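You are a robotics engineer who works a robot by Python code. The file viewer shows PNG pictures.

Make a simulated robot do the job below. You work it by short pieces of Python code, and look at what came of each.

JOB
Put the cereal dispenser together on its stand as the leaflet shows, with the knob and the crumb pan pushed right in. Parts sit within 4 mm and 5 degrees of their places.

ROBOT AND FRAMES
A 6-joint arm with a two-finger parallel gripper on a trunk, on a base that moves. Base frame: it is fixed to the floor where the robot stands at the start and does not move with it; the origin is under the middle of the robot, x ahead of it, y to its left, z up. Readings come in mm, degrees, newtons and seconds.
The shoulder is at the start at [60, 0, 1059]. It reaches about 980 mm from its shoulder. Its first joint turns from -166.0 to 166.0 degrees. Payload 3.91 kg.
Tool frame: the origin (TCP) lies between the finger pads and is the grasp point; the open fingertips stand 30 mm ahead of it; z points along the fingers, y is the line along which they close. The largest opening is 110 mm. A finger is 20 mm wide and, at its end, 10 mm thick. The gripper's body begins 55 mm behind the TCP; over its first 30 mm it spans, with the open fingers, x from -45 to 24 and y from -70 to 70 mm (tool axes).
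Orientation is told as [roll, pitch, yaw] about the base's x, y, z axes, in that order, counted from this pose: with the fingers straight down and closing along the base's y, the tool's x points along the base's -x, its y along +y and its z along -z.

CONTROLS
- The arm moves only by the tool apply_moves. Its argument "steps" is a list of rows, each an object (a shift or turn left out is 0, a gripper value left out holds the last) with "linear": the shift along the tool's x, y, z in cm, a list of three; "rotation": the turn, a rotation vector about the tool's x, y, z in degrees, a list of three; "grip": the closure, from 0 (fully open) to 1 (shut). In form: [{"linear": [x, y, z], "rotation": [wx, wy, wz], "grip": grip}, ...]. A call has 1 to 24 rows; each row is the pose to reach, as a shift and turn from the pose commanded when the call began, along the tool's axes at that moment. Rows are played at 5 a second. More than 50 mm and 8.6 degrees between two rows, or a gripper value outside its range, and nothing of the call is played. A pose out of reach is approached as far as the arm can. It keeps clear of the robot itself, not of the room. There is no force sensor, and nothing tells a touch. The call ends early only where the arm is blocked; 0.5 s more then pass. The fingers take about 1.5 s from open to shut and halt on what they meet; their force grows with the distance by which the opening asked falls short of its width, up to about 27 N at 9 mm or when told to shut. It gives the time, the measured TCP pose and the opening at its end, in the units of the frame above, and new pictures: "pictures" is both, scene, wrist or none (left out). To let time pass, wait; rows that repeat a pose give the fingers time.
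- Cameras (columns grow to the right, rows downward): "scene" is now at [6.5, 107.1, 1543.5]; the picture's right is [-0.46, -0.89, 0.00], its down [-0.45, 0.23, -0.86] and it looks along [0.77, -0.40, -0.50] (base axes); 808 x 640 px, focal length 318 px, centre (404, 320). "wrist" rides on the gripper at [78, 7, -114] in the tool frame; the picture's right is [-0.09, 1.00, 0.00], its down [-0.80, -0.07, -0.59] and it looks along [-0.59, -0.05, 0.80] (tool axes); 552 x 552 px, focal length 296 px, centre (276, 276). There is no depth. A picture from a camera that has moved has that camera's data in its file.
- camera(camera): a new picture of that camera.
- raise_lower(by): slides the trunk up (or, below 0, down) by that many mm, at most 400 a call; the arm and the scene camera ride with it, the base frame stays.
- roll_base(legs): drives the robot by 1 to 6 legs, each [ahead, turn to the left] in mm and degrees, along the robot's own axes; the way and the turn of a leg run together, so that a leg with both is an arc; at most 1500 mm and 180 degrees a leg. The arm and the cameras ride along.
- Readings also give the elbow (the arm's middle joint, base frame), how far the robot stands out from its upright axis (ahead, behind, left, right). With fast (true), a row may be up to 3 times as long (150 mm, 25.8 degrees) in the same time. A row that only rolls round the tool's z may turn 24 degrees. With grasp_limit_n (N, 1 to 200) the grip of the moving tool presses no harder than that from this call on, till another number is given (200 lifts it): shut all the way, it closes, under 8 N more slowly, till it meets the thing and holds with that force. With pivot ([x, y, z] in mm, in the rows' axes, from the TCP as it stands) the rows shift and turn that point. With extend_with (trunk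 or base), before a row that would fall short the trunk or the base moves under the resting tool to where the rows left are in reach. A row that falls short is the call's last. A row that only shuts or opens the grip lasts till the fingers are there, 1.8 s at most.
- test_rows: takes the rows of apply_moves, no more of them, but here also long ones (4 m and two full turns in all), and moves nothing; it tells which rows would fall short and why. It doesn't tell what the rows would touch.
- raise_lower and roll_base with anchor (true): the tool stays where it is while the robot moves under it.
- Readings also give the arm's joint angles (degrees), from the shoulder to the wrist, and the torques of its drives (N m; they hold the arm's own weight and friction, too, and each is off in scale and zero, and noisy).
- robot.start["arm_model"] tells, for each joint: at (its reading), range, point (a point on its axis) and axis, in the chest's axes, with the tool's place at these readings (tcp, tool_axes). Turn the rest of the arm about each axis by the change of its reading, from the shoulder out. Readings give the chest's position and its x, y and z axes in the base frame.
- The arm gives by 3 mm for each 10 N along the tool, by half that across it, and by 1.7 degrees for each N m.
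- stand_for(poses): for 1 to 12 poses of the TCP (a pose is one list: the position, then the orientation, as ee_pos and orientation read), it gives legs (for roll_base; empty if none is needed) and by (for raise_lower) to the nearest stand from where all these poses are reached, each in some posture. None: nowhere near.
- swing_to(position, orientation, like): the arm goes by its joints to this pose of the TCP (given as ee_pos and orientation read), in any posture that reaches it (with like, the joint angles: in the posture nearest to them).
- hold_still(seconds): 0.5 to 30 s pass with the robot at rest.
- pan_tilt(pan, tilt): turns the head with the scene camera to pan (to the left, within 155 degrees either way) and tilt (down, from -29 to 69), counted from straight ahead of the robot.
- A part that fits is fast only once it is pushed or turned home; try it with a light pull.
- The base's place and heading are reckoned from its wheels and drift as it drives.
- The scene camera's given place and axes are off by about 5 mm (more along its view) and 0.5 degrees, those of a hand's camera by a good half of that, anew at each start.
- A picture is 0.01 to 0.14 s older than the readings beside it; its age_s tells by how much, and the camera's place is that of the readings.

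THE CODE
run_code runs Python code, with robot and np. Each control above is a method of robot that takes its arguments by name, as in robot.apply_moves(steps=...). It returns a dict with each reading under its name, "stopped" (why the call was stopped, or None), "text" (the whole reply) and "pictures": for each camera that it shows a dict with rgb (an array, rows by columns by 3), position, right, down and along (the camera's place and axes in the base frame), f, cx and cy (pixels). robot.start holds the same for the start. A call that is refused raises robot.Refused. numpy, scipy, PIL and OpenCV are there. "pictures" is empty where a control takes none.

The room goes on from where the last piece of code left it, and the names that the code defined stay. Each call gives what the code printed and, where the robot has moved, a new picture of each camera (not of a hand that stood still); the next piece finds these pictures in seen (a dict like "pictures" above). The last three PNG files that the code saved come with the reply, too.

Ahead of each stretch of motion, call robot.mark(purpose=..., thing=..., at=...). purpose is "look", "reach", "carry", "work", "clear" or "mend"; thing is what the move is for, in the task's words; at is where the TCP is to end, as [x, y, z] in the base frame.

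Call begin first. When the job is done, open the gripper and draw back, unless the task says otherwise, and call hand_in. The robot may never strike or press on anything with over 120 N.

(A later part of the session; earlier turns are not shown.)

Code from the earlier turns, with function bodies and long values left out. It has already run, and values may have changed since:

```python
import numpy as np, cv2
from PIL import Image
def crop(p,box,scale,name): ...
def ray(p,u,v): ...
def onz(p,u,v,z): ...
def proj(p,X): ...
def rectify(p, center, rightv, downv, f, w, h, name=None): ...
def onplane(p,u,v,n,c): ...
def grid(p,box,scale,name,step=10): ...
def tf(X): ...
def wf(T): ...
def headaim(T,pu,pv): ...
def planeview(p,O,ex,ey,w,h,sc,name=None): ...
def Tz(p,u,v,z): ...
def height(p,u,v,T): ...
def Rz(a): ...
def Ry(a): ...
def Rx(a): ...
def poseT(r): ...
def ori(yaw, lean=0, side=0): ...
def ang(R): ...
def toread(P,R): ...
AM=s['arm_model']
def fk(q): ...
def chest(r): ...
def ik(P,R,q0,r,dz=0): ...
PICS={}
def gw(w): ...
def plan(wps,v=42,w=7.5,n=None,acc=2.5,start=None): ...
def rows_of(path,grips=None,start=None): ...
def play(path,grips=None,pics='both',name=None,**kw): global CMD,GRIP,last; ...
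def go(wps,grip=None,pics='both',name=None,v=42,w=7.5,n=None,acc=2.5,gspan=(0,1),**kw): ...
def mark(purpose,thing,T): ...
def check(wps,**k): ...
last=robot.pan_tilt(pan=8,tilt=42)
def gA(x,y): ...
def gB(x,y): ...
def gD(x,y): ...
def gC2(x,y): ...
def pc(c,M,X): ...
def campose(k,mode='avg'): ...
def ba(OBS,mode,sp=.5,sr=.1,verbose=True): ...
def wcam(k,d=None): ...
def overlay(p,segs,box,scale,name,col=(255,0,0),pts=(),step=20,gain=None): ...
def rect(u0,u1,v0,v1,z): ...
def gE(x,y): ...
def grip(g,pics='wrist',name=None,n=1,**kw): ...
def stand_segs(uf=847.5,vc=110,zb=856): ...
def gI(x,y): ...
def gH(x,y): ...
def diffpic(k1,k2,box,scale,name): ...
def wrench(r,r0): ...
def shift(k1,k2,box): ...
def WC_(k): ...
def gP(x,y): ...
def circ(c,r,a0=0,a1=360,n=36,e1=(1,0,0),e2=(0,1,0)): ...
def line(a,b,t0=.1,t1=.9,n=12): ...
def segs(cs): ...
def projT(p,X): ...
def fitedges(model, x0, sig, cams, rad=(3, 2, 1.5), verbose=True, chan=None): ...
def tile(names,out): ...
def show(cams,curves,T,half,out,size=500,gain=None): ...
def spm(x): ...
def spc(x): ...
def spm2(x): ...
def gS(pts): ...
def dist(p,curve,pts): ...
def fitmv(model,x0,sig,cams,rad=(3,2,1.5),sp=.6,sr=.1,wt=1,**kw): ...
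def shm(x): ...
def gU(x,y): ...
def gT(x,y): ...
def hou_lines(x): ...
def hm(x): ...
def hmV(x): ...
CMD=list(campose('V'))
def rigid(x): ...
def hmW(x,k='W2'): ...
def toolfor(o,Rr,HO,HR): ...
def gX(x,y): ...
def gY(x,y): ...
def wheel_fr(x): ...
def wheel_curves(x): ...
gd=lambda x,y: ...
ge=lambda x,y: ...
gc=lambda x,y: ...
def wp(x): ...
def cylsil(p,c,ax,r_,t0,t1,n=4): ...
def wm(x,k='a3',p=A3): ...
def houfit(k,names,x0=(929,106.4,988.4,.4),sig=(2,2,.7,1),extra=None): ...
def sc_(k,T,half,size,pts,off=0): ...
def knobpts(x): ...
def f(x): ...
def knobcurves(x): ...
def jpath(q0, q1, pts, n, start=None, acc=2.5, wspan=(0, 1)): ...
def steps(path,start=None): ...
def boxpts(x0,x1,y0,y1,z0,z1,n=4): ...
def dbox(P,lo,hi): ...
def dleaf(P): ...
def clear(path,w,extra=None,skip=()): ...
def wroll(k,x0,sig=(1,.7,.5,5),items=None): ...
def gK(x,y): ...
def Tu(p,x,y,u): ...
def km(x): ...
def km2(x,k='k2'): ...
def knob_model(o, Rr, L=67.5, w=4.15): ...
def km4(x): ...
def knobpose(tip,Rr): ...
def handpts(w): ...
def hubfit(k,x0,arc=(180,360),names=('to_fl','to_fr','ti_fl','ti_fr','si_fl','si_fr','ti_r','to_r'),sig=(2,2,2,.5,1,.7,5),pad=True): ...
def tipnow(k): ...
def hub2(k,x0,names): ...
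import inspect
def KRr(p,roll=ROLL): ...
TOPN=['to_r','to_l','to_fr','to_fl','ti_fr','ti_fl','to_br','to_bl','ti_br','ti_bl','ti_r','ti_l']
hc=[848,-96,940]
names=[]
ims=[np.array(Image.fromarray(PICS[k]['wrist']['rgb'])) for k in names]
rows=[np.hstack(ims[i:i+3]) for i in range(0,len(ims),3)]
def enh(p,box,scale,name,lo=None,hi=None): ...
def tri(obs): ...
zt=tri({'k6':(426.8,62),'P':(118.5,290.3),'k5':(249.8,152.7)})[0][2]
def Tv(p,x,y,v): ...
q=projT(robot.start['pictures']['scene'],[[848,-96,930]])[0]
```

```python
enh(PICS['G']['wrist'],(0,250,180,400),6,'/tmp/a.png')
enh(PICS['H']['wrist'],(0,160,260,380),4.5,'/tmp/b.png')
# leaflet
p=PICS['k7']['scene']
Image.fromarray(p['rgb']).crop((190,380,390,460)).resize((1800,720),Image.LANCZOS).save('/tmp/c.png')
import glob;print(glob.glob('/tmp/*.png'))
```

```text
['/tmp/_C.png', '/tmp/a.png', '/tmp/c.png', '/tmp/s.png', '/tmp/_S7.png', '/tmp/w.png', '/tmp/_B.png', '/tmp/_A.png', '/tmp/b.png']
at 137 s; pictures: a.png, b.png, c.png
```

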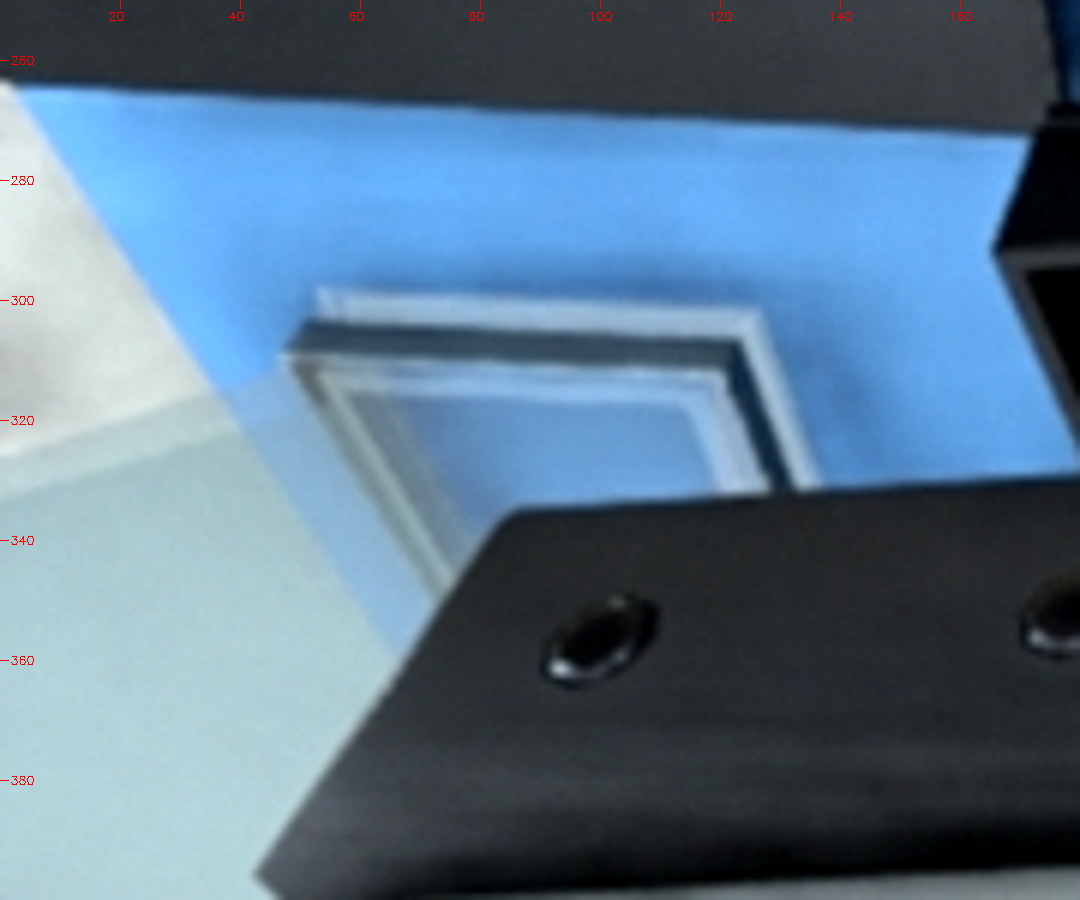

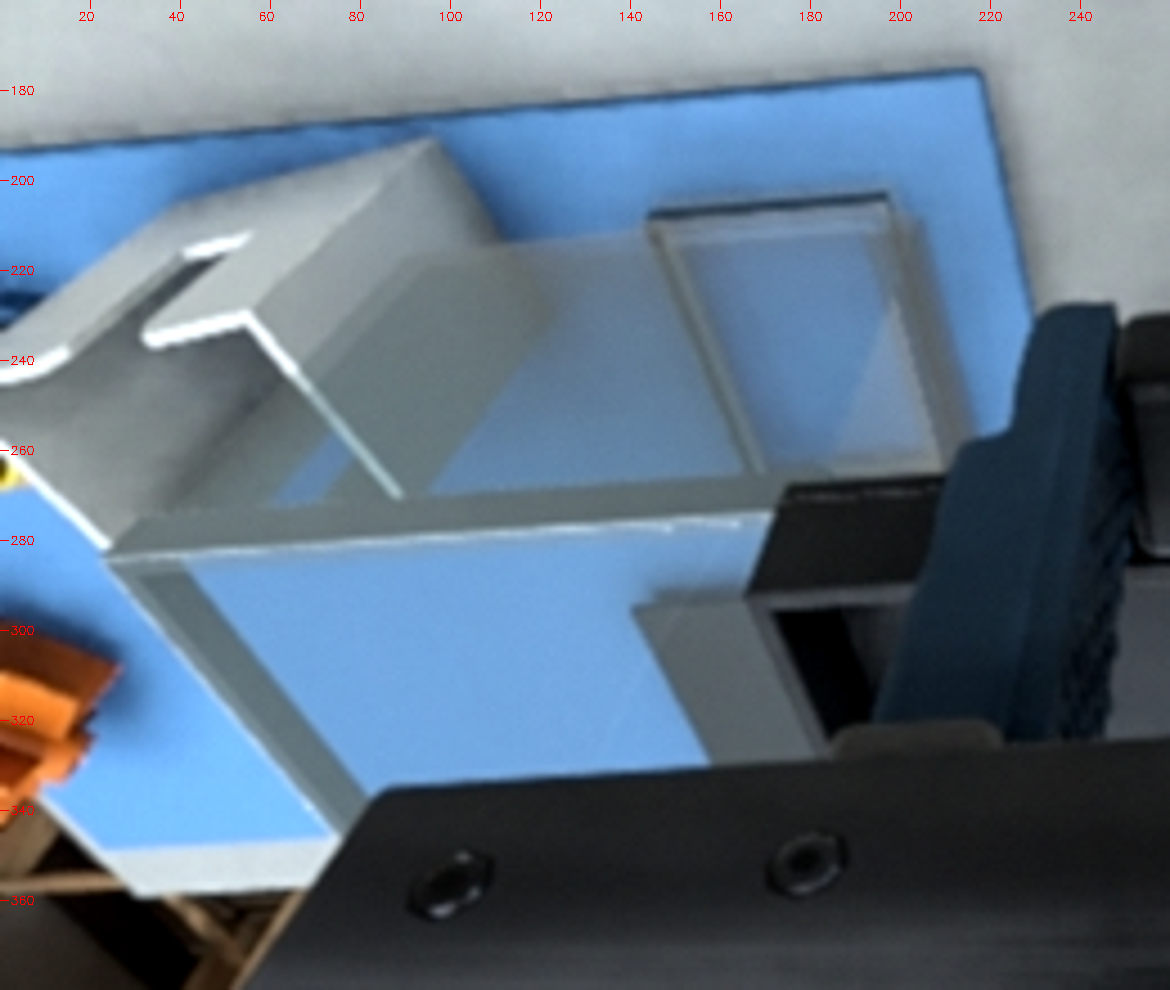

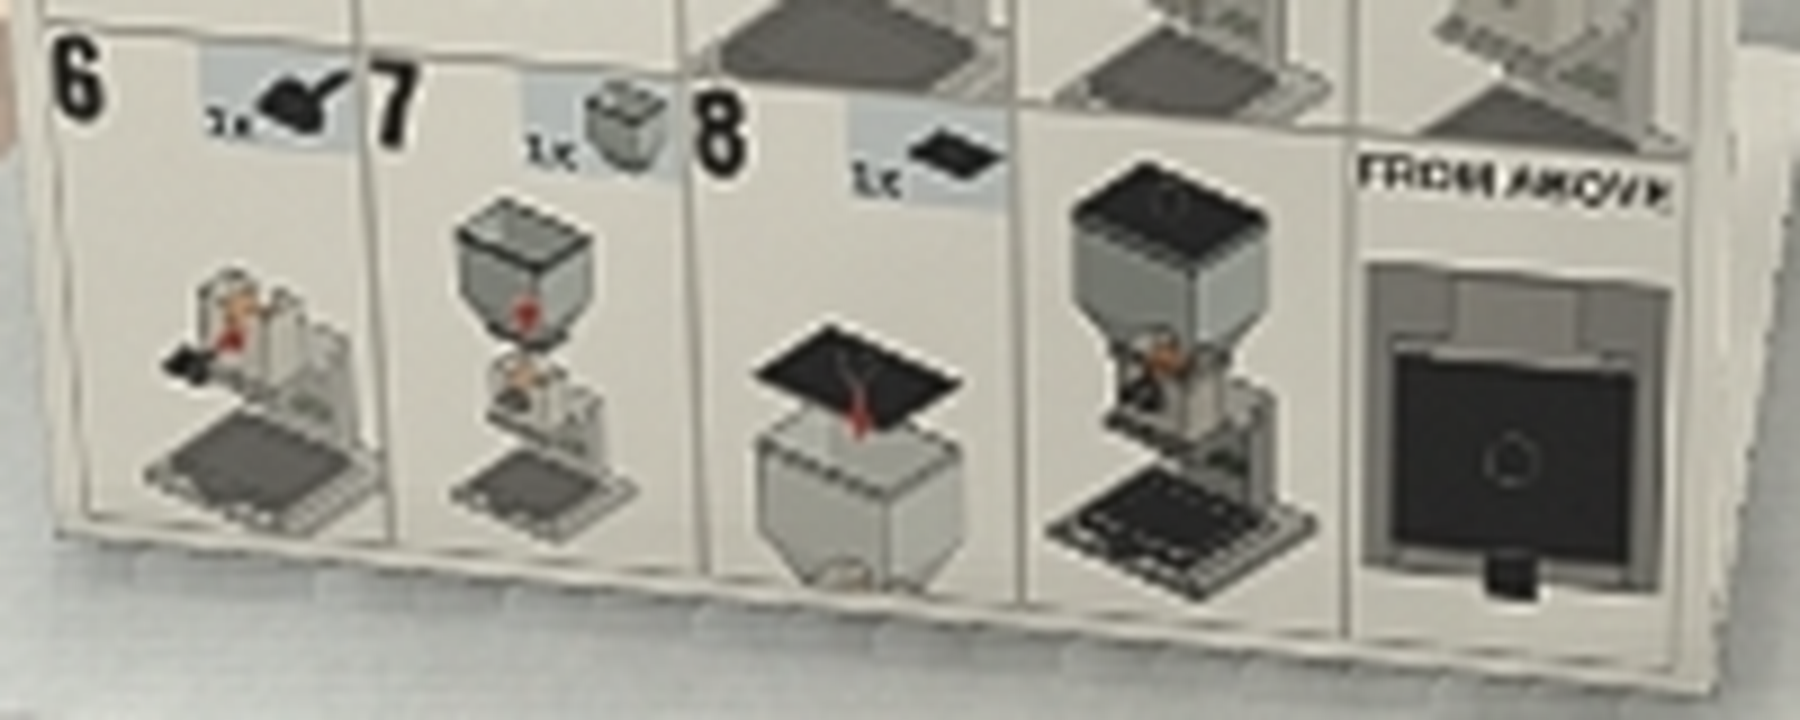

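```python
p=WC_('G')
a=Tz(p,53,298,847);b=Tz(p,126.5,301.5,847);print(a,b)
for x,y in [(50.5,303.5),(122.5,306.5),(47.5,308.5),(120,311.5),(53,298),(126.5,301.5)]: print(Tu(p,x,y,a[0]),Tu(p,x,y,890.5))
print(tri({'G':(50.5,303.5),'P':(147,184.5),'k6':(361.5,156)}))
print(tri({'G':(53,298),'P':(149,183),'k6':(360,156)}))
print(tri({'G':(47.5,308.5),'P':(145,185.5),'k6':(363,155.7),'k5':(326,195)}))
print(tri({'G':(120,311.5),'P':(90.5,190.5),'k6':(413.5,153.5),'k5':(366,161.5)}))
def rc(a,b,z): return [np.array(x,float) for x in [[-a,-b,z],[a,-b,z],[a,b,z],[-a,b,z],[-a,-b,z]]]
def hopwire(o,Rr,D):
    A,B,H,a,b,hs,h1,h2=D
    cs=[np.array(rc(A,B,H)),np.array(rc(A-3,B-3,H)),np.array(rc(A,B,H-12)),np.array(rc(A-.5,B-.5,hs)),np.array(rc(a,b,0)),np.array(rc(a,b,h1)),np.array(rc(a,b,h2))]
    return [c@Rr.T+o for c in cs]
HD=[70.8,60.4,172.8,46.5,33.5,69,10,16]
cw=hopwire(np.array([844,-93.6,847]),Rz(0),HD)
for k,box,n in [('k5',(240,30,500,290),'a'),('G',(0,250,260,510),'b'),('k6',(300,40,552,290),'c')]: overlay(WC_(k),segs(cw),box,4,'/tmp/%s.png'%n)
```

```text
[891.26 -61.84 847.  ] [ 890.65 -129.5   847.  ]
[891.26 -63.44 854.14] [890.5  -62.76 853.45]
[ 891.26 -128.58  854.24] [ 890.5  -128.14  853.55]
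[891.26 -64.22 860.43] [890.5  -63.54 859.76]
[ 891.26 -128.68  860.59] [ 890.5  -128.23  859.92]
[891.26 -61.84 847.  ] [890.5  -61.15 846.28]
[ 891.26 -129.85  847.58] [ 890.5  -129.41  846.86]
(array([889.98, -61.49, 852.45]), [0.6, 0.5, 0.6])
(array([890.94, -61.49, 846.57]), [0.1, 1.0, 1.0])
(array([889.28, -61.46, 857.99]), [0.8, 0.3, 0.6, 0.4])
(array([ 889.58, -126.99,  858.63]), [0.6, 0.8, 0.6, 0.5])
at 137 s; pictures: a.png, b.png, c.png
```

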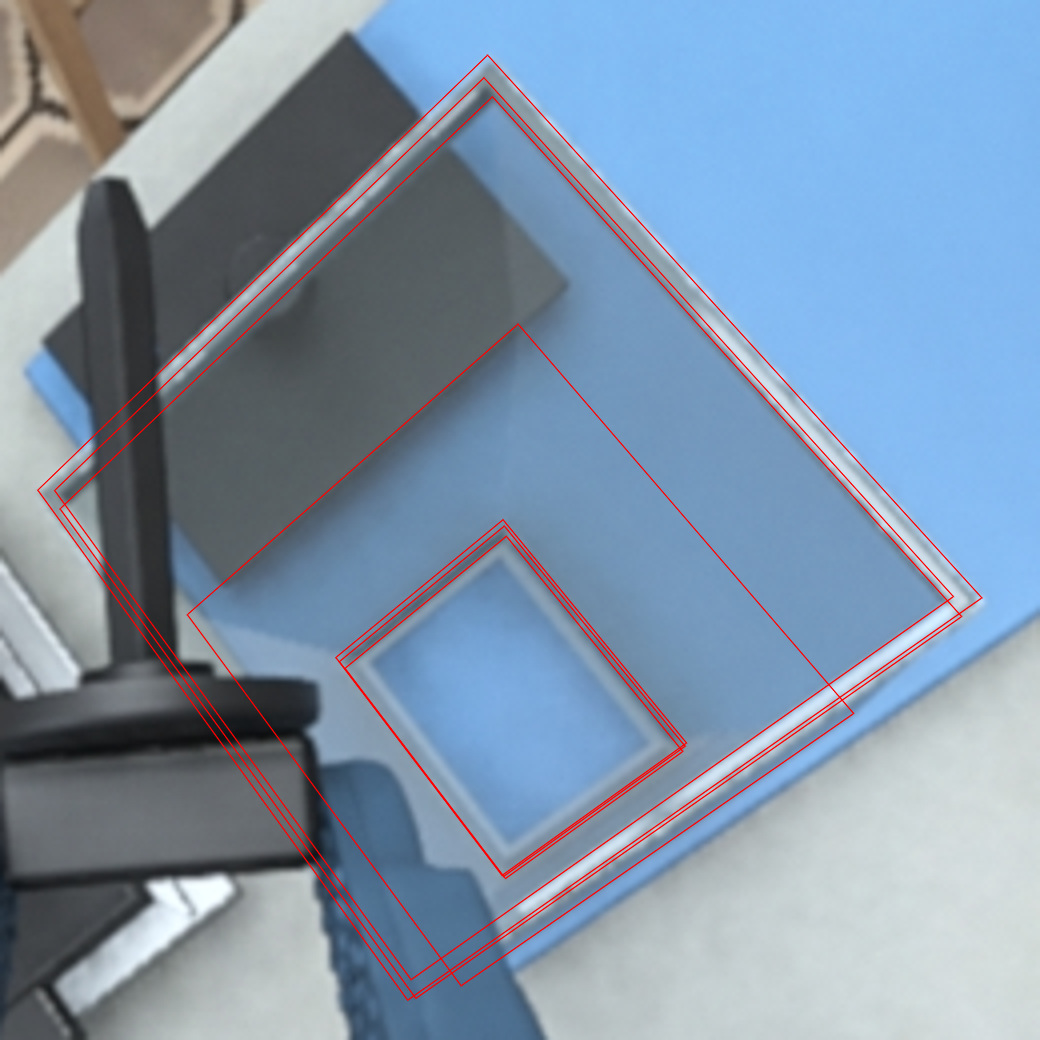

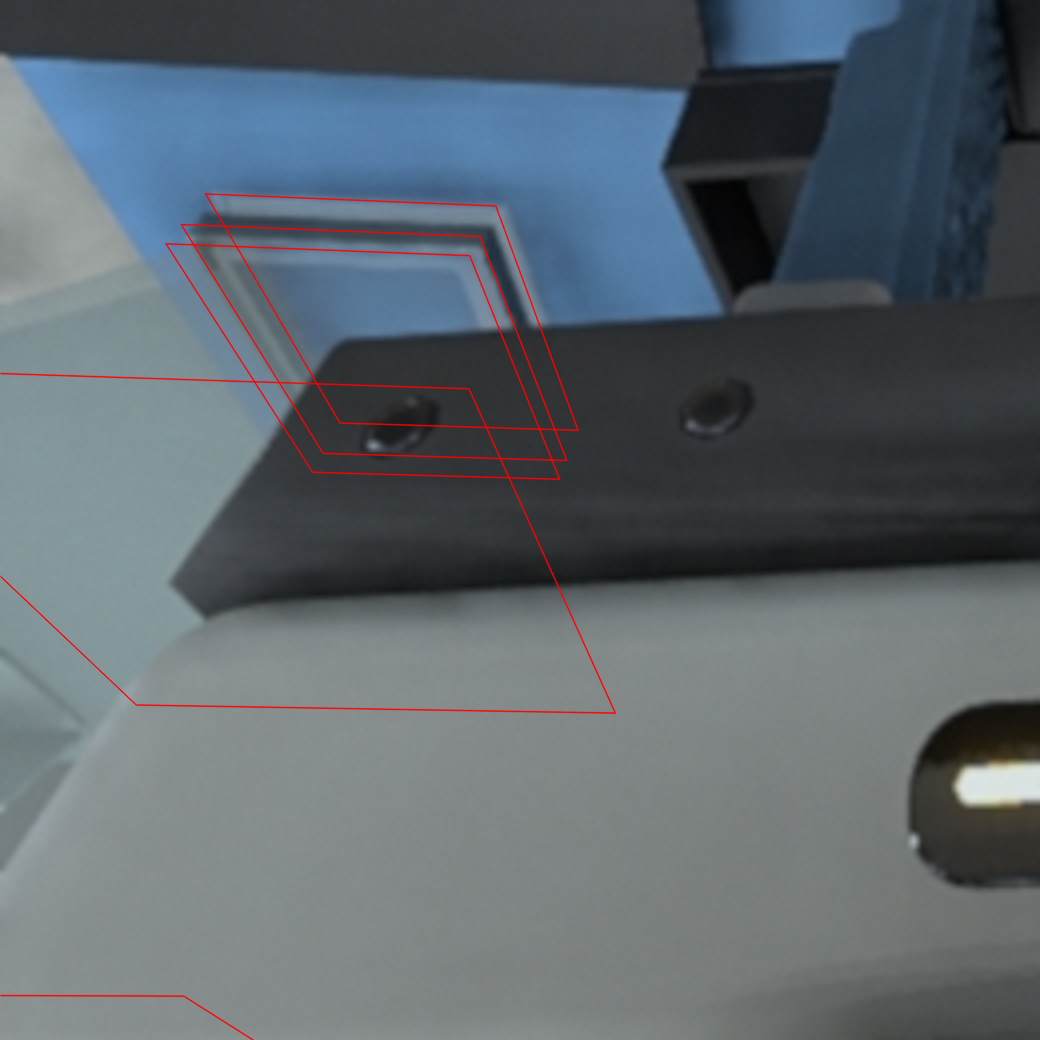

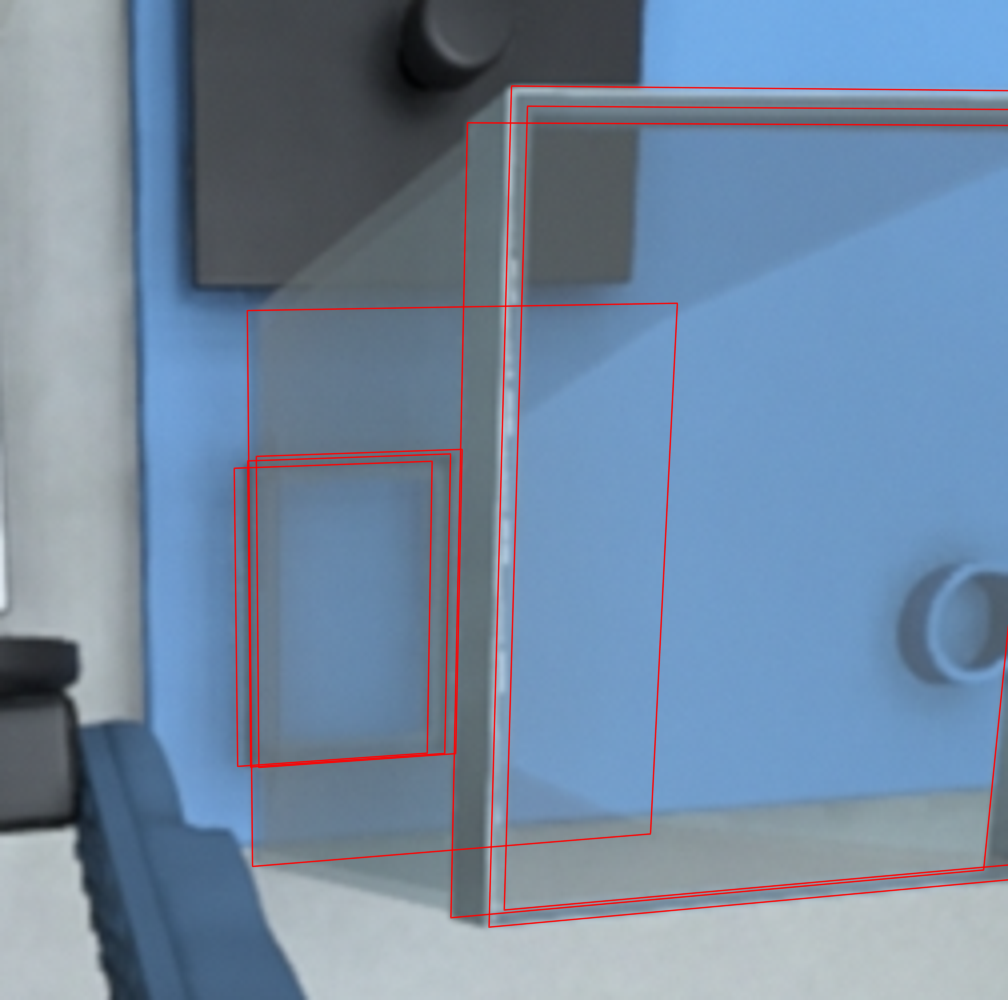

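```python
print(np.array(AM['range']))
q0=last['joint angles']
for wall,yw,dy in [(-34.9,-180,90),(-152.7,-180,-90),(-34.9,0,90),(-152.7,0,-90)]:
  for ln in (0,-15,-30):
    Rp=ori(yw,ln);P=np.array([844,wall,1003.])
    best=None
    for qi in (q0,[0,20,0,100,0,60,0],[0,20,0,100,0,60,150]):
        q,e=ik(P,Rp,qi,last)
        if best is None or e<best[1]-.05: best=(q,e)
    out=[]
    for dz in (0,120):
        b2=None
        for qi in (best[0],[0,20,0,100,0,60,0]):
            q2,e2=ik(np.array([868.5,105.5,1250]),Rz(dy)@Rp,qi,last,dz)
            if b2 is None or e2<b2[1]-.05: b2=(q2,e2)
        out.append((b2[0].round(0).tolist(),b2[1]))
    print(wall,yw,ln,best[0].round(0).tolist(),best[1],out)
print(CMD[1].round(2),ori(-180,-30).round(2),ori(-180,30).round(2))
print(last['text'])
```

```text
[[-164.  164.]
 [ -84.  118.]
 [   0.    0.]
 [   2.  147.]
 [-164.  164.]
 [-115.  115.]
 [-172.  172.]]
-34.9 -180 0 [-11.0, 31.0, 0.0, 94.0, -0.0, 55.0, -172.0] 0.0 [([-23.0, 35.0, 0.0, 48.0, -0.0, 97.0, 111.0], 0.0), ([-23.0, 33.0, 0.0, 69.0, -0.0, 78.0, 111.0], 0.0)]
-34.9 -180 -15 [-12.0, 25.0, 0.0, 105.0, -4.0, 35.0, -168.0] 0.0 [([-19.0, 31.0, 0.0, 56.0, 14.0, 89.0, 107.0], 0.0), ([-19.0, 31.0, 0.0, 74.0, 15.0, 71.0, 102.0], 0.0)]
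-34.9 -180 -30 [-13.0, 21.0, 0.0, 116.0, -21.0, 15.0, -151.0] 0.0 [([-14.0, 28.0, 0.0, 63.0, -150.0, -83.0, -80.0], 0.0), ([-14.0, 30.0, 0.0, 79.0, -148.0, -68.0, -90.0], 0.0)]
-152.7 -180 0 [2.0, 30.0, 0.0, 95.0, 3.0, 55.0, 172.0] 10.0 [([-23.0, 35.0, 0.0, 48.0, -0.0, 97.0, -69.0], 0.0), ([-23.0, 33.0, 0.0, 69.0, -0.0, 78.0, -69.0], 0.0)]
-152.7 -180 -15 [2.0, 24.0, 0.0, 106.0, 4.0, 34.0, 172.0] 3.9 [([-28.0, 40.0, 0.0, 40.0, -14.0, 106.0, -68.0], 0.0), ([-28.0, 37.0, 0.0, 63.0, -14.0, 86.0, -63.0], 0.0)]
-152.7 -180 -30 [2.0, 20.0, 0.0, 117.0, 10.0, 13.0, 167.0] 0.0 [([-32.0, 45.0, 0.0, 34.0, 151.0, -114.0, 110.0], 0.0), ([-32.0, 42.0, 0.0, 59.0, 154.0, -95.0, 121.0], 0.0)]
-34.9 0 0 [-11.0, 31.0, 0.0, 94.0, -0.0, 55.0, 8.0] 0.0 [([-23.0, 35.0, 0.0, 48.0, -0.0, 97.0, -69.0], 0.0), ([-23.0, 33.0, 0.0, 69.0, -0.0, 78.0, -69.0], 0.0)]
-34.9 0 -15 [-10.0, 38.0, 0.0, 82.0, 2.0, 75.0, 7.0] 0.0 [([-28.0, 40.0, 0.0, 40.0, -14.0, 106.0, -68.0], 0.0), ([-28.0, 37.0, 0.0, 63.0, -14.0, 86.0, -63.0], 0.0)]
-34.9 0 -30 [-10.0, 46.0, 0.0, 70.0, 4.0, 93.0, 6.0] 0.0 [([-32.0, 45.0, 0.0, 34.0, -29.0, 114.0, -70.0], 0.0), ([-32.0, 42.0, 0.0, 59.0, -26.0, 95.0, -59.0], 0.0)]
-152.7 0 0 [1.0, 30.0, 0.0, 95.0, -0.0, 55.0, -4.0] 0.0 [([-23.0, 35.0, 0.0, 48.0, -0.0, 97.0, 111.0], 0.0), ([-23.0, 33.0, 0.0, 69.0, -0.0, 78.0, 111.0], 0.0)]
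-152.7 0 -15 [1.0, 37.0, 0.0, 84.0, -1.0, 74.0, -3.0] 0.0 [([-19.0, 31.0, 0.0, 56.0, 14.0, 89.0, 107.0], 0.0), ([-19.0, 31.0, 0.0, 74.0, 15.0, 71.0, 102.0], 0.0)]
-152.7 0 -30 [1.0, 46.0, 0.0, 71.0, -2.0, 93.0, -3.0] 0.0 [([-14.0, 28.0, 0.0, 63.0, 30.0, 83.0, 100.0], 0.0), ([-14.0, 30.0, 0.0, 79.0, 32.0, 68.0, 90.0], 0.0)]
[[ 0.87  0.    0.5 ]
 [ 0.   -1.   -0.  ]
 [ 0.5   0.   -0.87]] [[ 0.87  0.    0.5 ]
 [ 0.   -1.    0.  ]
 [ 0.5   0.   -0.87]] [[ 0.87  0.   -0.5 ]
 [ 0.   -1.   -0.  ]
 [-0.5   0.   -0.87]]
t: 137.0
ee_pos: [848.3, -172.4, 1057.0]
orientation: [0.2, 29.8, 161.7]
gripper_width: 40.9
joint angles: [-27.8, 23.4, 0.0, 101.3, -25.0, 30.4, -136.0]
joint torques: [-0.11, -18.98, 0.63, -9.21, -0.18, -0.41, 0.01]
elbow: [429.7, -180.8, 1414.0]
joints allow a turn about the tool's z of: [310.0, -30.0]
trunk travel left (down, up): [-484.0, 126.0]
robot x, y, heading: [180.5, -178.2, -21.1]
stands out: [647.0, 260.0, 302.0, 263.0]
chest position: [180.1, -181.5, 1062.8]
chest axes: [[0.9335, -0.3586, -0.0001], [0.3586, 0.9335, 0.0], [0.0001, 0.0, 1.0]]
head pan, tilt: [7.9, 41.9]
at 137 s; pictures: none, as the robot has not moved
```

```python
P0,R0_=CMD
Pb=P0-R0_[:,2]*42+np.array([0,0,4])
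mark('clear','knob',Pb)
path=[(P0,R0_)]*3+plan([(Pb,R0_)],n=4,acc=1.5)
g=[gw(38),gw(48),gw(58),gw(60),gw(60),gw(60),gw(60)]
print(clear(path,60).min(0))
play(path,g,'wrist','k14')
Image.fromarray(PICS['k14']['wrist']['rgb']).crop((140,0,400,260)).resize((1040,1040),Image.BICUBIC).save('/tmp/a.png')
```

```text
[ 59.85 180.54  94.78  34.66  16.79]
t 139.8 P [ 840.45  104.4  1098.6 ] ang [-179.75  -29.8     0.1 ] err [ 2.69 -0.14  0.45] [ 0.04 -0.12  0.03] w 60.0 q [-28.8, 18.2, 0.0, 102.0, -22.8, 34.8, -137.9] tq [0.64, -17.04, 0.6, -8.75, -0.27, -0.45, 0.09]
at 140 s; pictures: scene, wrist, a.png
```

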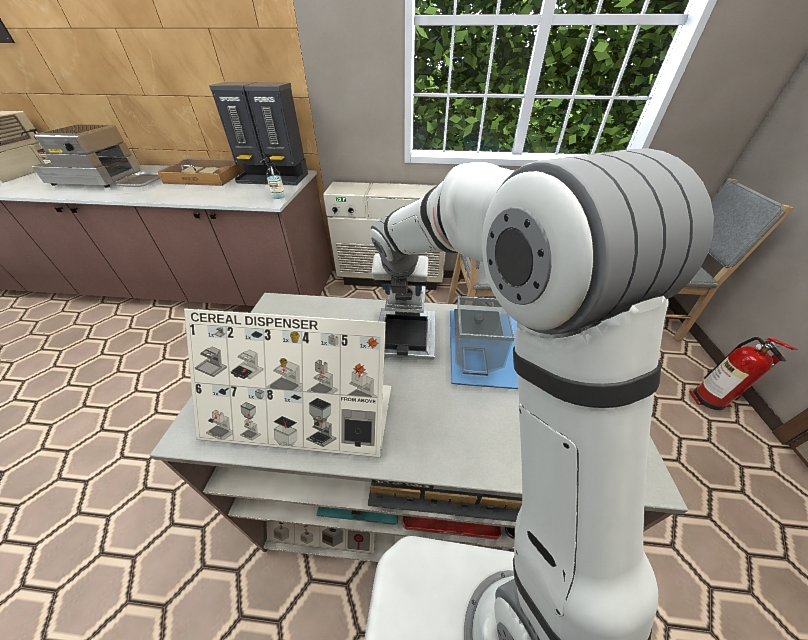

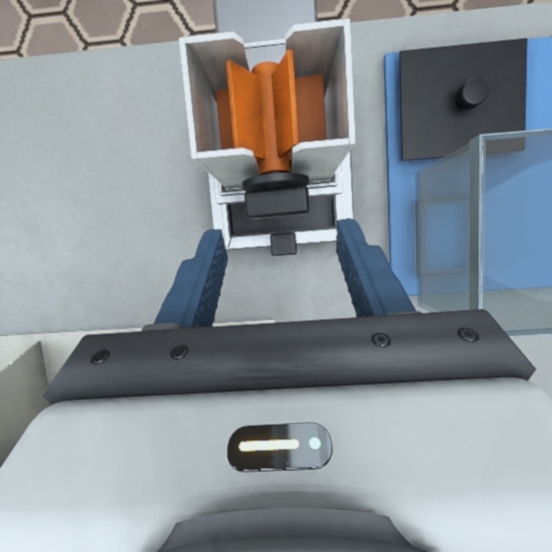

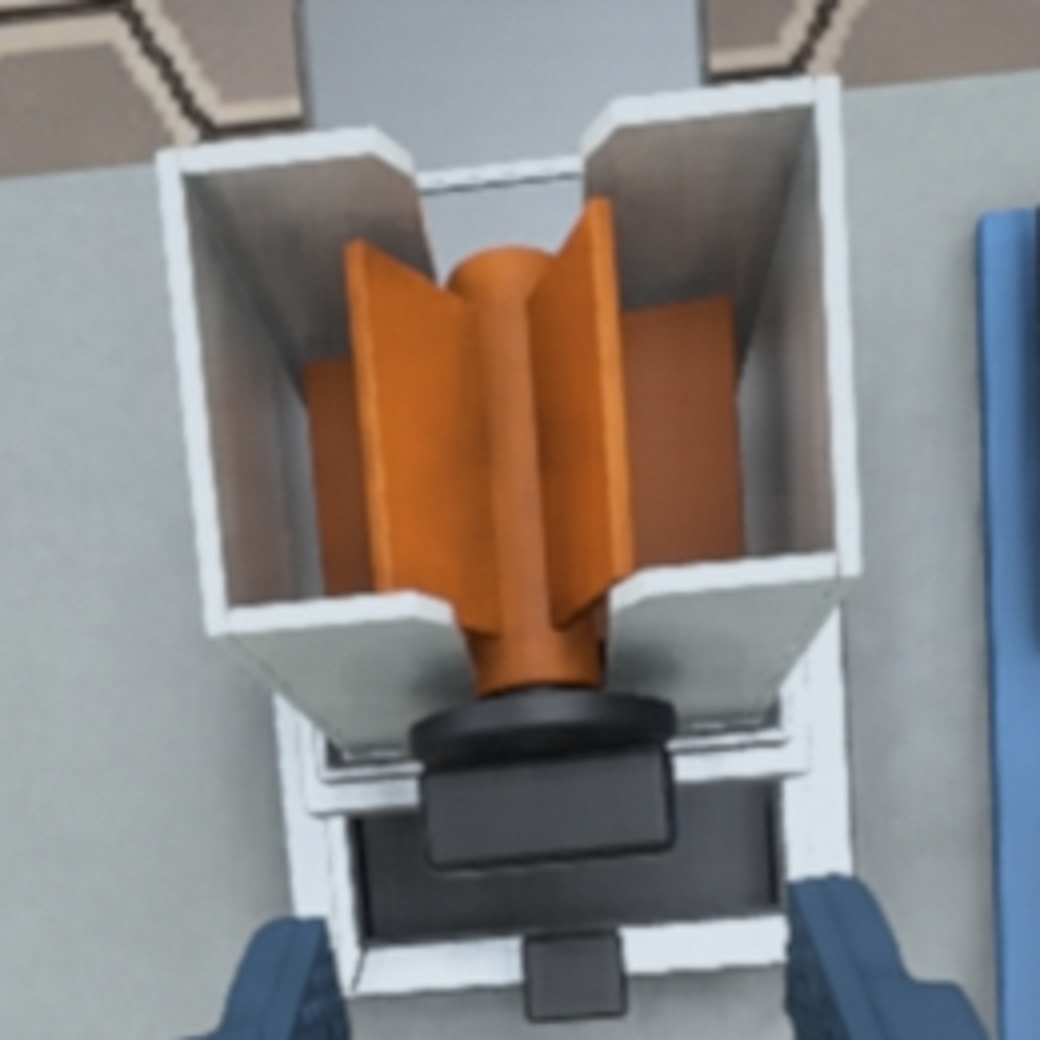

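```python
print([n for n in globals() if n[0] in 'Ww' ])
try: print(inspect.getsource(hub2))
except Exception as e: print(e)
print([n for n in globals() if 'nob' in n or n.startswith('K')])
grid(PICS['k14']['wrist'],(200,40,340,230),6.5,'/tmp/a.png')
grid(PICS['k13']['wrist'],(190,30,350,260),5.5,'/tmp/b.png')
```

```text
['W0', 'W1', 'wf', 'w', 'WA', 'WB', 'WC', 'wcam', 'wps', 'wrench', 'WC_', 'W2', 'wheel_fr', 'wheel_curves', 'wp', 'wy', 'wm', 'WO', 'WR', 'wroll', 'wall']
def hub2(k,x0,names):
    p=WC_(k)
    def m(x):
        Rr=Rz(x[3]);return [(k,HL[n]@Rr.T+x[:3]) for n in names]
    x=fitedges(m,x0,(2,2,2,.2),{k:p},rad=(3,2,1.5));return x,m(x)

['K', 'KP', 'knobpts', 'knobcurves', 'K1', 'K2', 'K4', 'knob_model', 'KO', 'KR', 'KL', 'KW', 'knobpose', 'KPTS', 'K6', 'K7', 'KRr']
at 140 s; pictures: a.png, b.png
```

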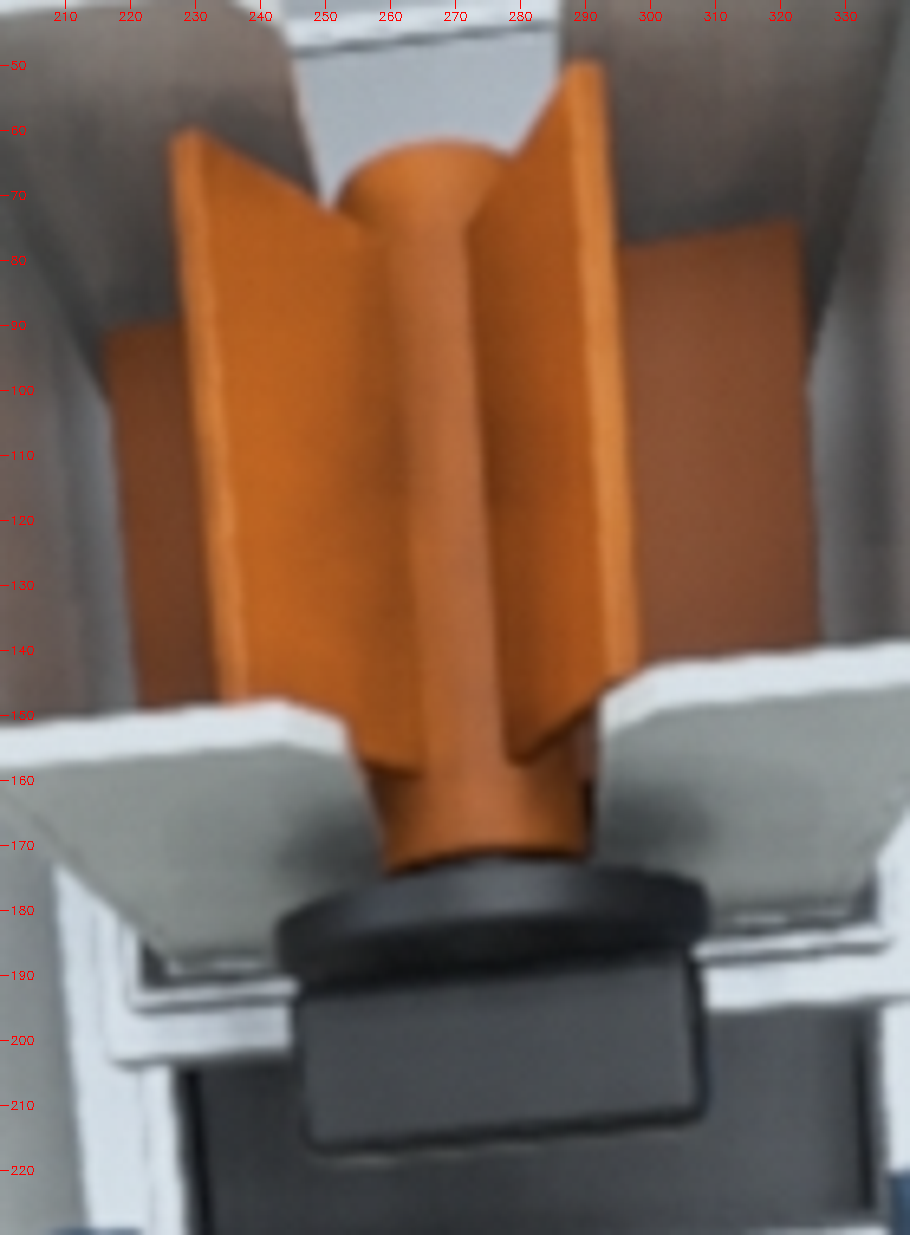

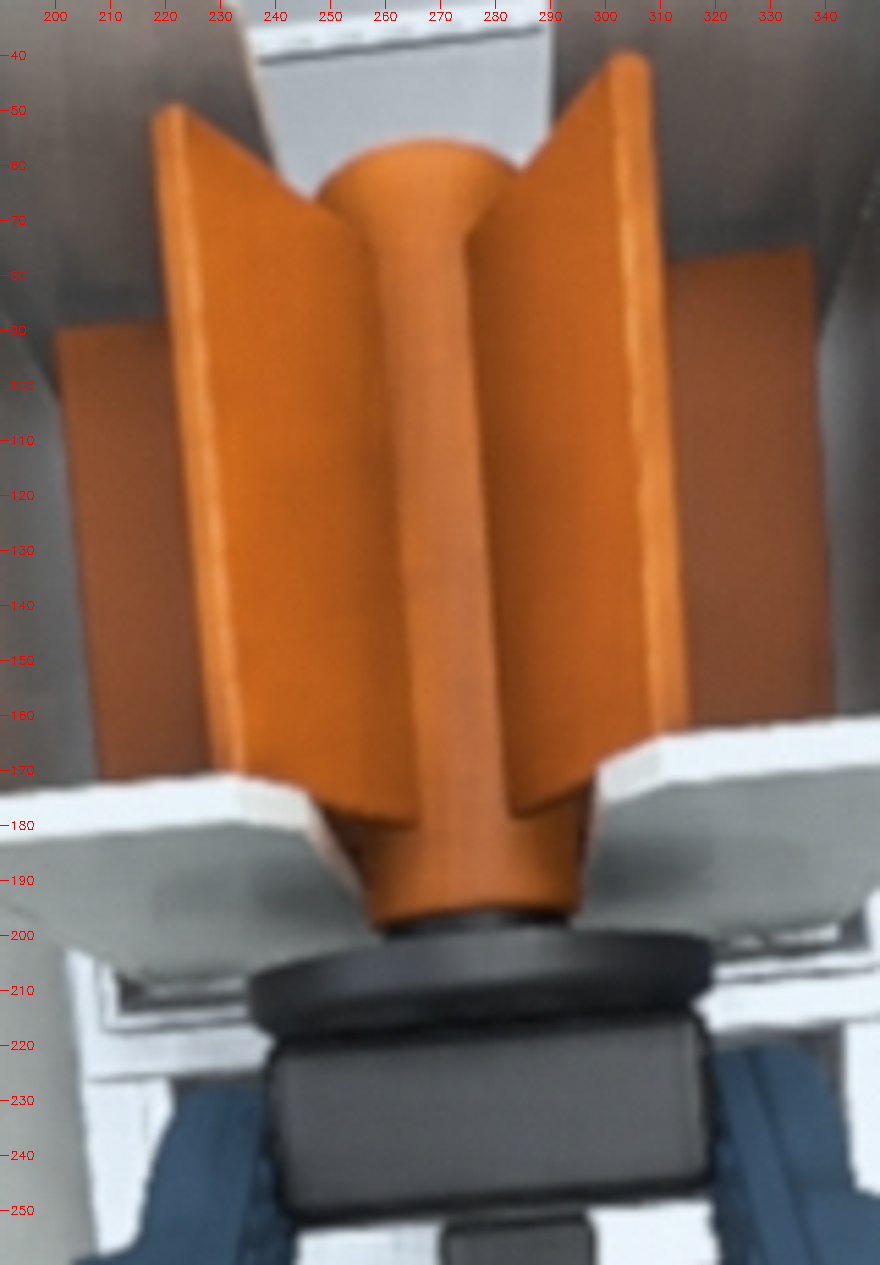

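```python
def wfit(k,x0,sig=(2,1,.7,6,.5,.5)):
    p=WC_(k)
    def m(x):
        c=np.array(x[:3]);Rr=Rz(.3)@Rx(x[3]);Rp,lp=x[4],x[5];T=lambda P:np.array(P)@Rr.T+c;ax=np.array([1.,0,0])
        def pe(i,r_,t):
            a=np.radians(60*i);return r_*np.array([0,np.cos(a),np.sin(a)])+t*np.array([0,-np.sin(a),np.cos(a)])
        cs=[T(line(pe(i,Rp,t)-ax*lp,pe(i,Rp,t)+ax*lp,.25,.9)) for i,t in [(0,1.5),(3,-1.5),(1,-1.5),(2,1.5)]]
        cs+=[T(line(pe(1,20,1.5)+ax*lp,pe(1,Rp,1.5)+ax*lp,n=6)),T(line(pe(2,22,-1.5)+ax*lp,pe(2,Rp,-1.5)+ax*lp,n=6)),T(line(pe(3,22,-1.5)+ax*lp,pe(3,Rp,-1.5)+ax*lp,n=6)),T(line(pe(0,26,1.5)+ax*lp,pe(0,Rp,1.5)+ax*lp,n=4))]
        cs+=[T(circ([30.8,0,0],9.75,50,130,8,(0,1,0),(0,0,1))),T(circ([-30.8,0,0],9.75,30,150,8,(0,1,0),(0,0,1)))]
        return [(k,c_) for c_ in cs]
    x=fitedges(m,x0,sig,{k:p},rad=(4,3,2));return x,m(x)
def kfit(k,x0):
    p=WC_(k)
    def m(x):
        Rr=Rz(.3)@Ry(x[4])@Rx(x[3]);D=knob_model(np.array(x[:3]),Rr);T=lambda P:np.array(P,float)@Rr.T+x[:3]
        return [(k,D[n]) for n in ('wel','wer','disc','wb')]+[(k,T(line([-16.3,-16,5],[-16.3,16,5],0,1,10)))]
    x=fitedges(m,x0,(2,1,.5,4,.3),{k:p},rad=(3,2,1.5));return x,m(x)
ns=[]
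for k,r_ in (('k13',0),('k14',-4)):
    x,m=wfit(k,[926.5,106.3,1038.8,r_,33,23.3]);xk,mk=kfit(k,[886.6,106.3,1038.8,r_,0]);xh,mh=houfit(k,TOPN,x0=(928,106,988.4,.3))
    overlay(WC_(k),segs([c for _,c in m+mk]),(180,20,360,270),4,'/tmp/_%s.bmp'%k,gain=.7);ns.append('/tmp/_%s.bmp'%k)
tile(ns,'/tmp/a.png')
```

```text
fit [927.08, 106.35, 1038.18, -0.83, 33.38, 23.46] med res 0.3 n 86 / 86
fit [885.21, 106.36, 1039.03, -13.98, 3.99] med res 0.27 n 36 / 42
fit [927.41, 106.5, 988.56, 0.23] med res 0.21 n 68 / 72
fit [927.45, 105.17, 1038.21, -6.27, 33.38, 23.48] med res 0.22 n 82 / 86
fit [885.91, 104.87, 1038.8, -5.45, 1.57] med res 0.18 n 35 / 42
fit [927.79, 104.61, 988.59, 0.25] med res 0.18 n 72 / 72
at 140 s; pictures: a.png
```

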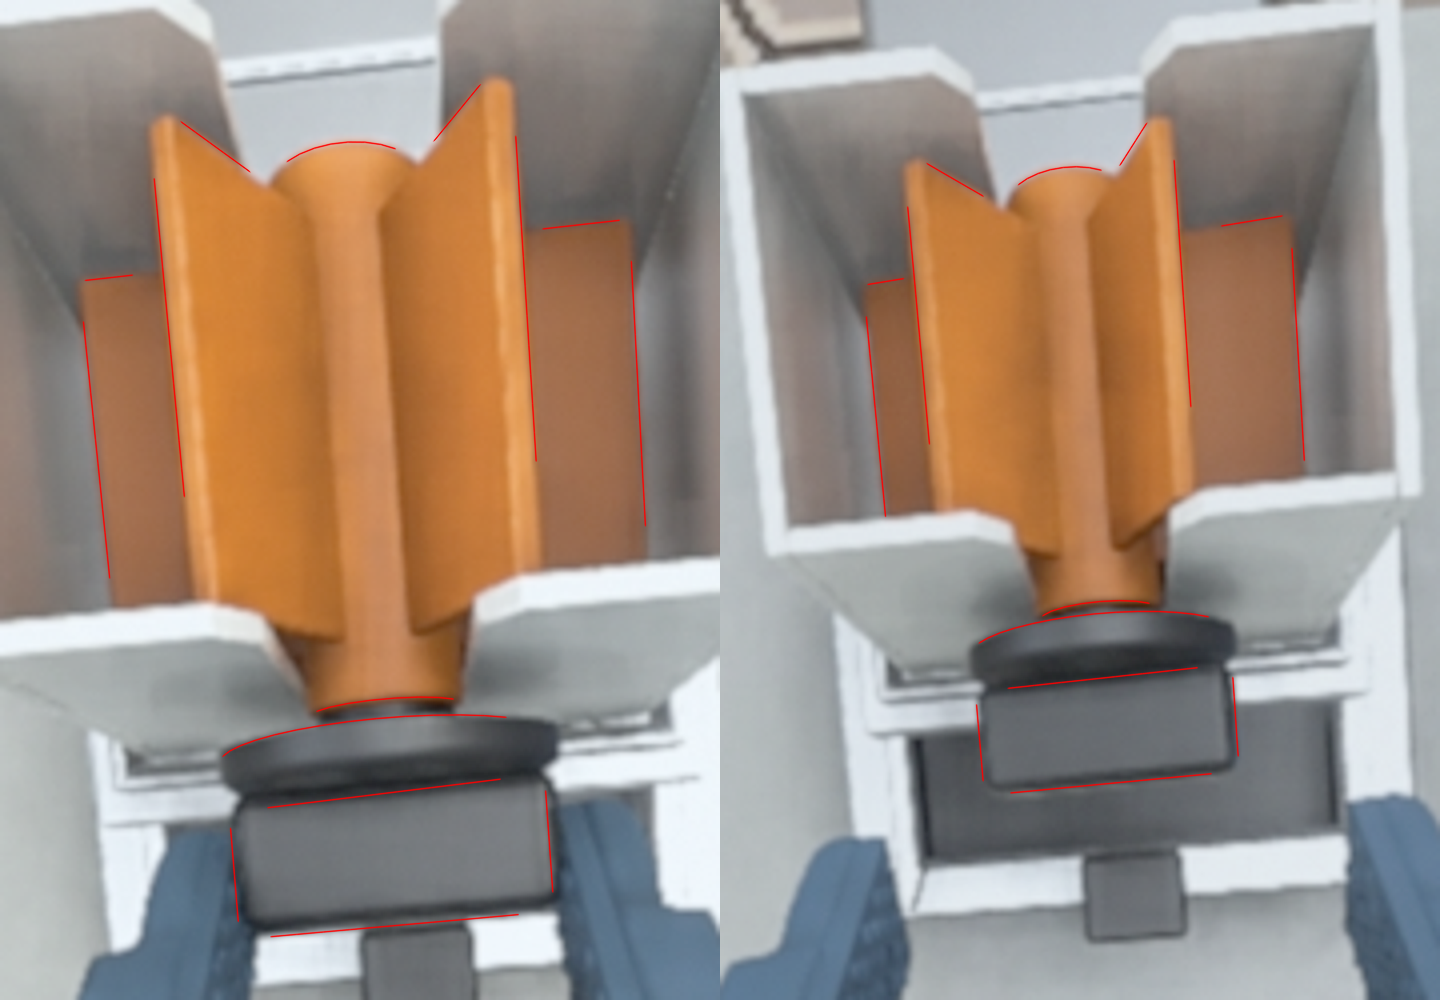

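```python
r=robot.camera(camera='wrist')
PICS['k14b']=dict(PICS['k14']);PICS['k14b']['wrist']=r['pictures']['wrist']
x,m=wfit('k14b',[927.5,105.2,1038.5,-6,33.3,23.4]);xk,mk=kfit('k14b',[886.6,105,1038.8,-6,0]);xh,mh=houfit('k14b',TOPN,x0=(928,105,988.4,.3))
print(r['t'] if 't' in r else '')
for k,r_ in (('k9',-10),('k10',-2),('k11',-1),('k12',-1)):
    x,m=wfit(k,[929,106,1038.5,r_,33.3,23.4]);xh,mh=houfit(k,TOPN,x0=(928,106,988.4,.3))
# hex bore and hub outline from earlier close views
ns=[]
for k in ('k7','k6'):
    q=projT(WC_(k),[[895.3,105.9,1038.8]])[0].astype(int);enh(PICS[k]['wrist'],(q[0]-32,q[1]-32,q[0]+32,q[1]+32),12,'/tmp/_%s.bmp'%k);ns.append('/tmp/_%s.bmp'%k)
tile(ns,'/tmp/a.png')
```

```text
fit [927.5, 105.18, 1038.11, -6.2, 33.41, 23.48] med res 0.2 n 82 / 86
fit [885.36, 105.08, 1035.9, -1.76, 6.17] med res 0.4 n 38 / 42
fit [927.78, 104.6, 988.6, 0.25] med res 0.19 n 72 / 72

fit [929.04, 104.8, 1037.67, -11.28, 33.36, 23.4] med res 0.28 n 82 / 86
fit [928.0, 105.37, 987.57, 0.1] med res 0.17 n 28 / 72
fit [928.49, 106.89, 1038.45, -0.5, 33.33, 23.42] med res 0.26 n 84 / 86
fit [927.08, 106.42, 987.65, 0.24] med res 0.2 n 68 / 72
fit [930.41, 106.73, 1037.78, -0.59, 33.48, 23.42] med res 0.24 n 85 / 86
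fit [928.5, 106.1, 988.55, 0.23] med res 0.19 n 72 / 72
fit [928.22, 106.02, 1042.1, -0.29, 32.47, 23.95] med res 0.36 n 86 / 86
fit [928.07, 105.94, 988.38, -0.07] med res 0.23 n 39 / 72
at 140 s; pictures: a.png
```

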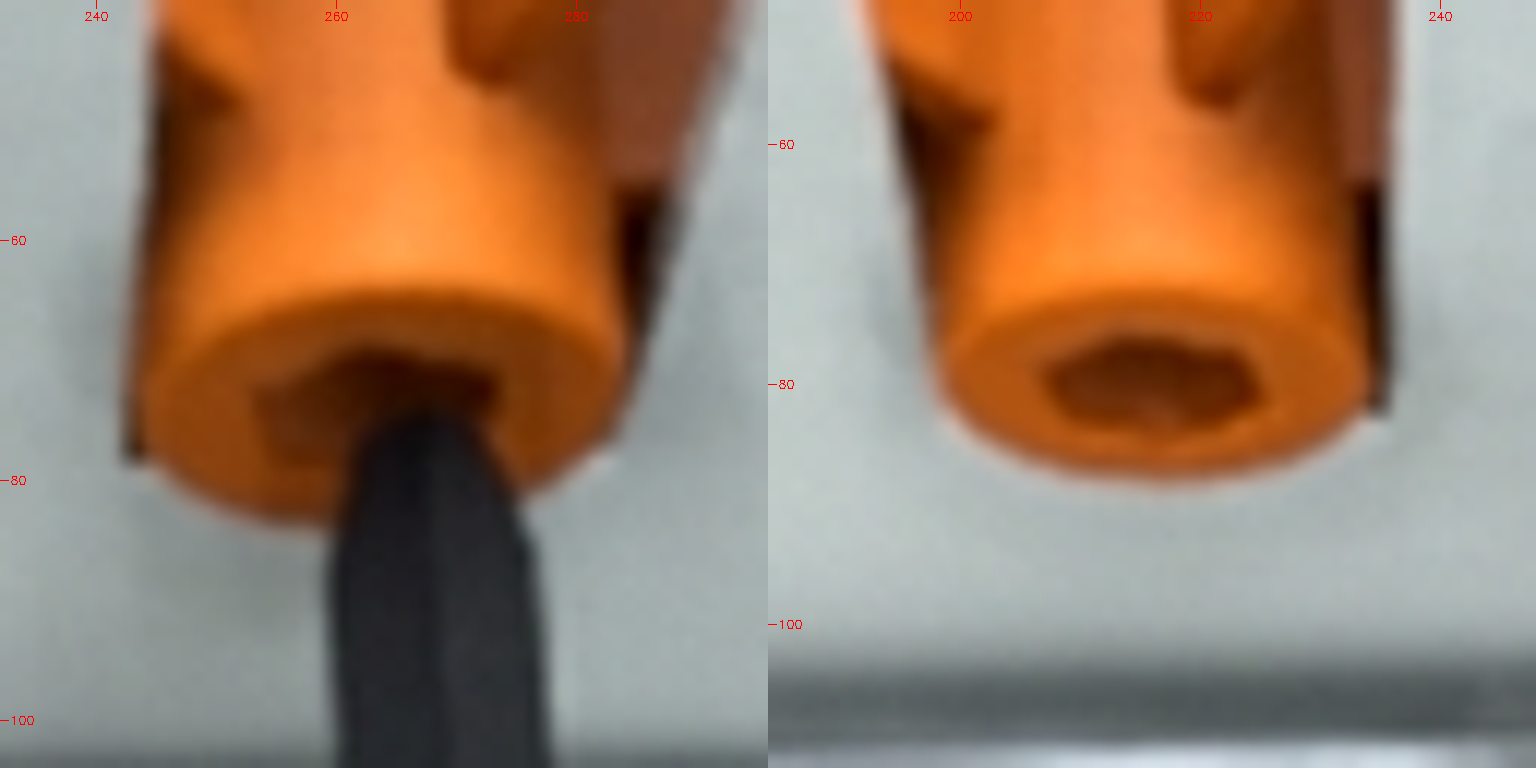

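```python
tg=knobpose([952.0,105.6,1039.3],KRr(0,-5.5))
mark('mend','knob',tg[0])
path=plan([tg],n=5,acc=1.8)
path=path+[tg]
print(clear(path,60).min(0))
play(path,[gw(58),gw(56),gw(54),gw(54),gw(54),1.0],'wrist','k15')
x,m=wfit('k15',[927.5,105.8,1038.5,-6,33.3,23.4]);xh,mh=houfit('k15',TOPN,x0=(928,105.5,988.4,.3));print(tipnow('k15'))
overlay(WC_('k15'),segs([c for _,c in m]),(140,0,400,290),3.6,'/tmp/a.png',gain=.7)
```

```text
[ 58.76 176.59  94.8   31.18  16.58]
t 142.1 P [ 861.98  108.14 1056.6 ] ang [-176.65  -29.6     6.6 ] err [ 3.24  1.26 -0.97] [-0.1  -0.08 -0.09] w 40.8 q [-29.7, 24.7, 0.0, 99.2, -31.6, 35.4, -131.7] tq [-0.19, -19.39, 0.21, -8.57, -0.37, -0.35, 0.08]
fit [926.61, 106.58, 1037.15, -7.4, 33.34, 23.4] med res 0.26 n 86 / 86
fit [928.13, 105.97, 987.59, 0.36] med res 0.19 n 36 / 72
(array([ 954.46,  106.68, 1038.26]), array([ 0.26, -0.05, -5.68]))
at 142 s; pictures: scene, wrist, a.png
```

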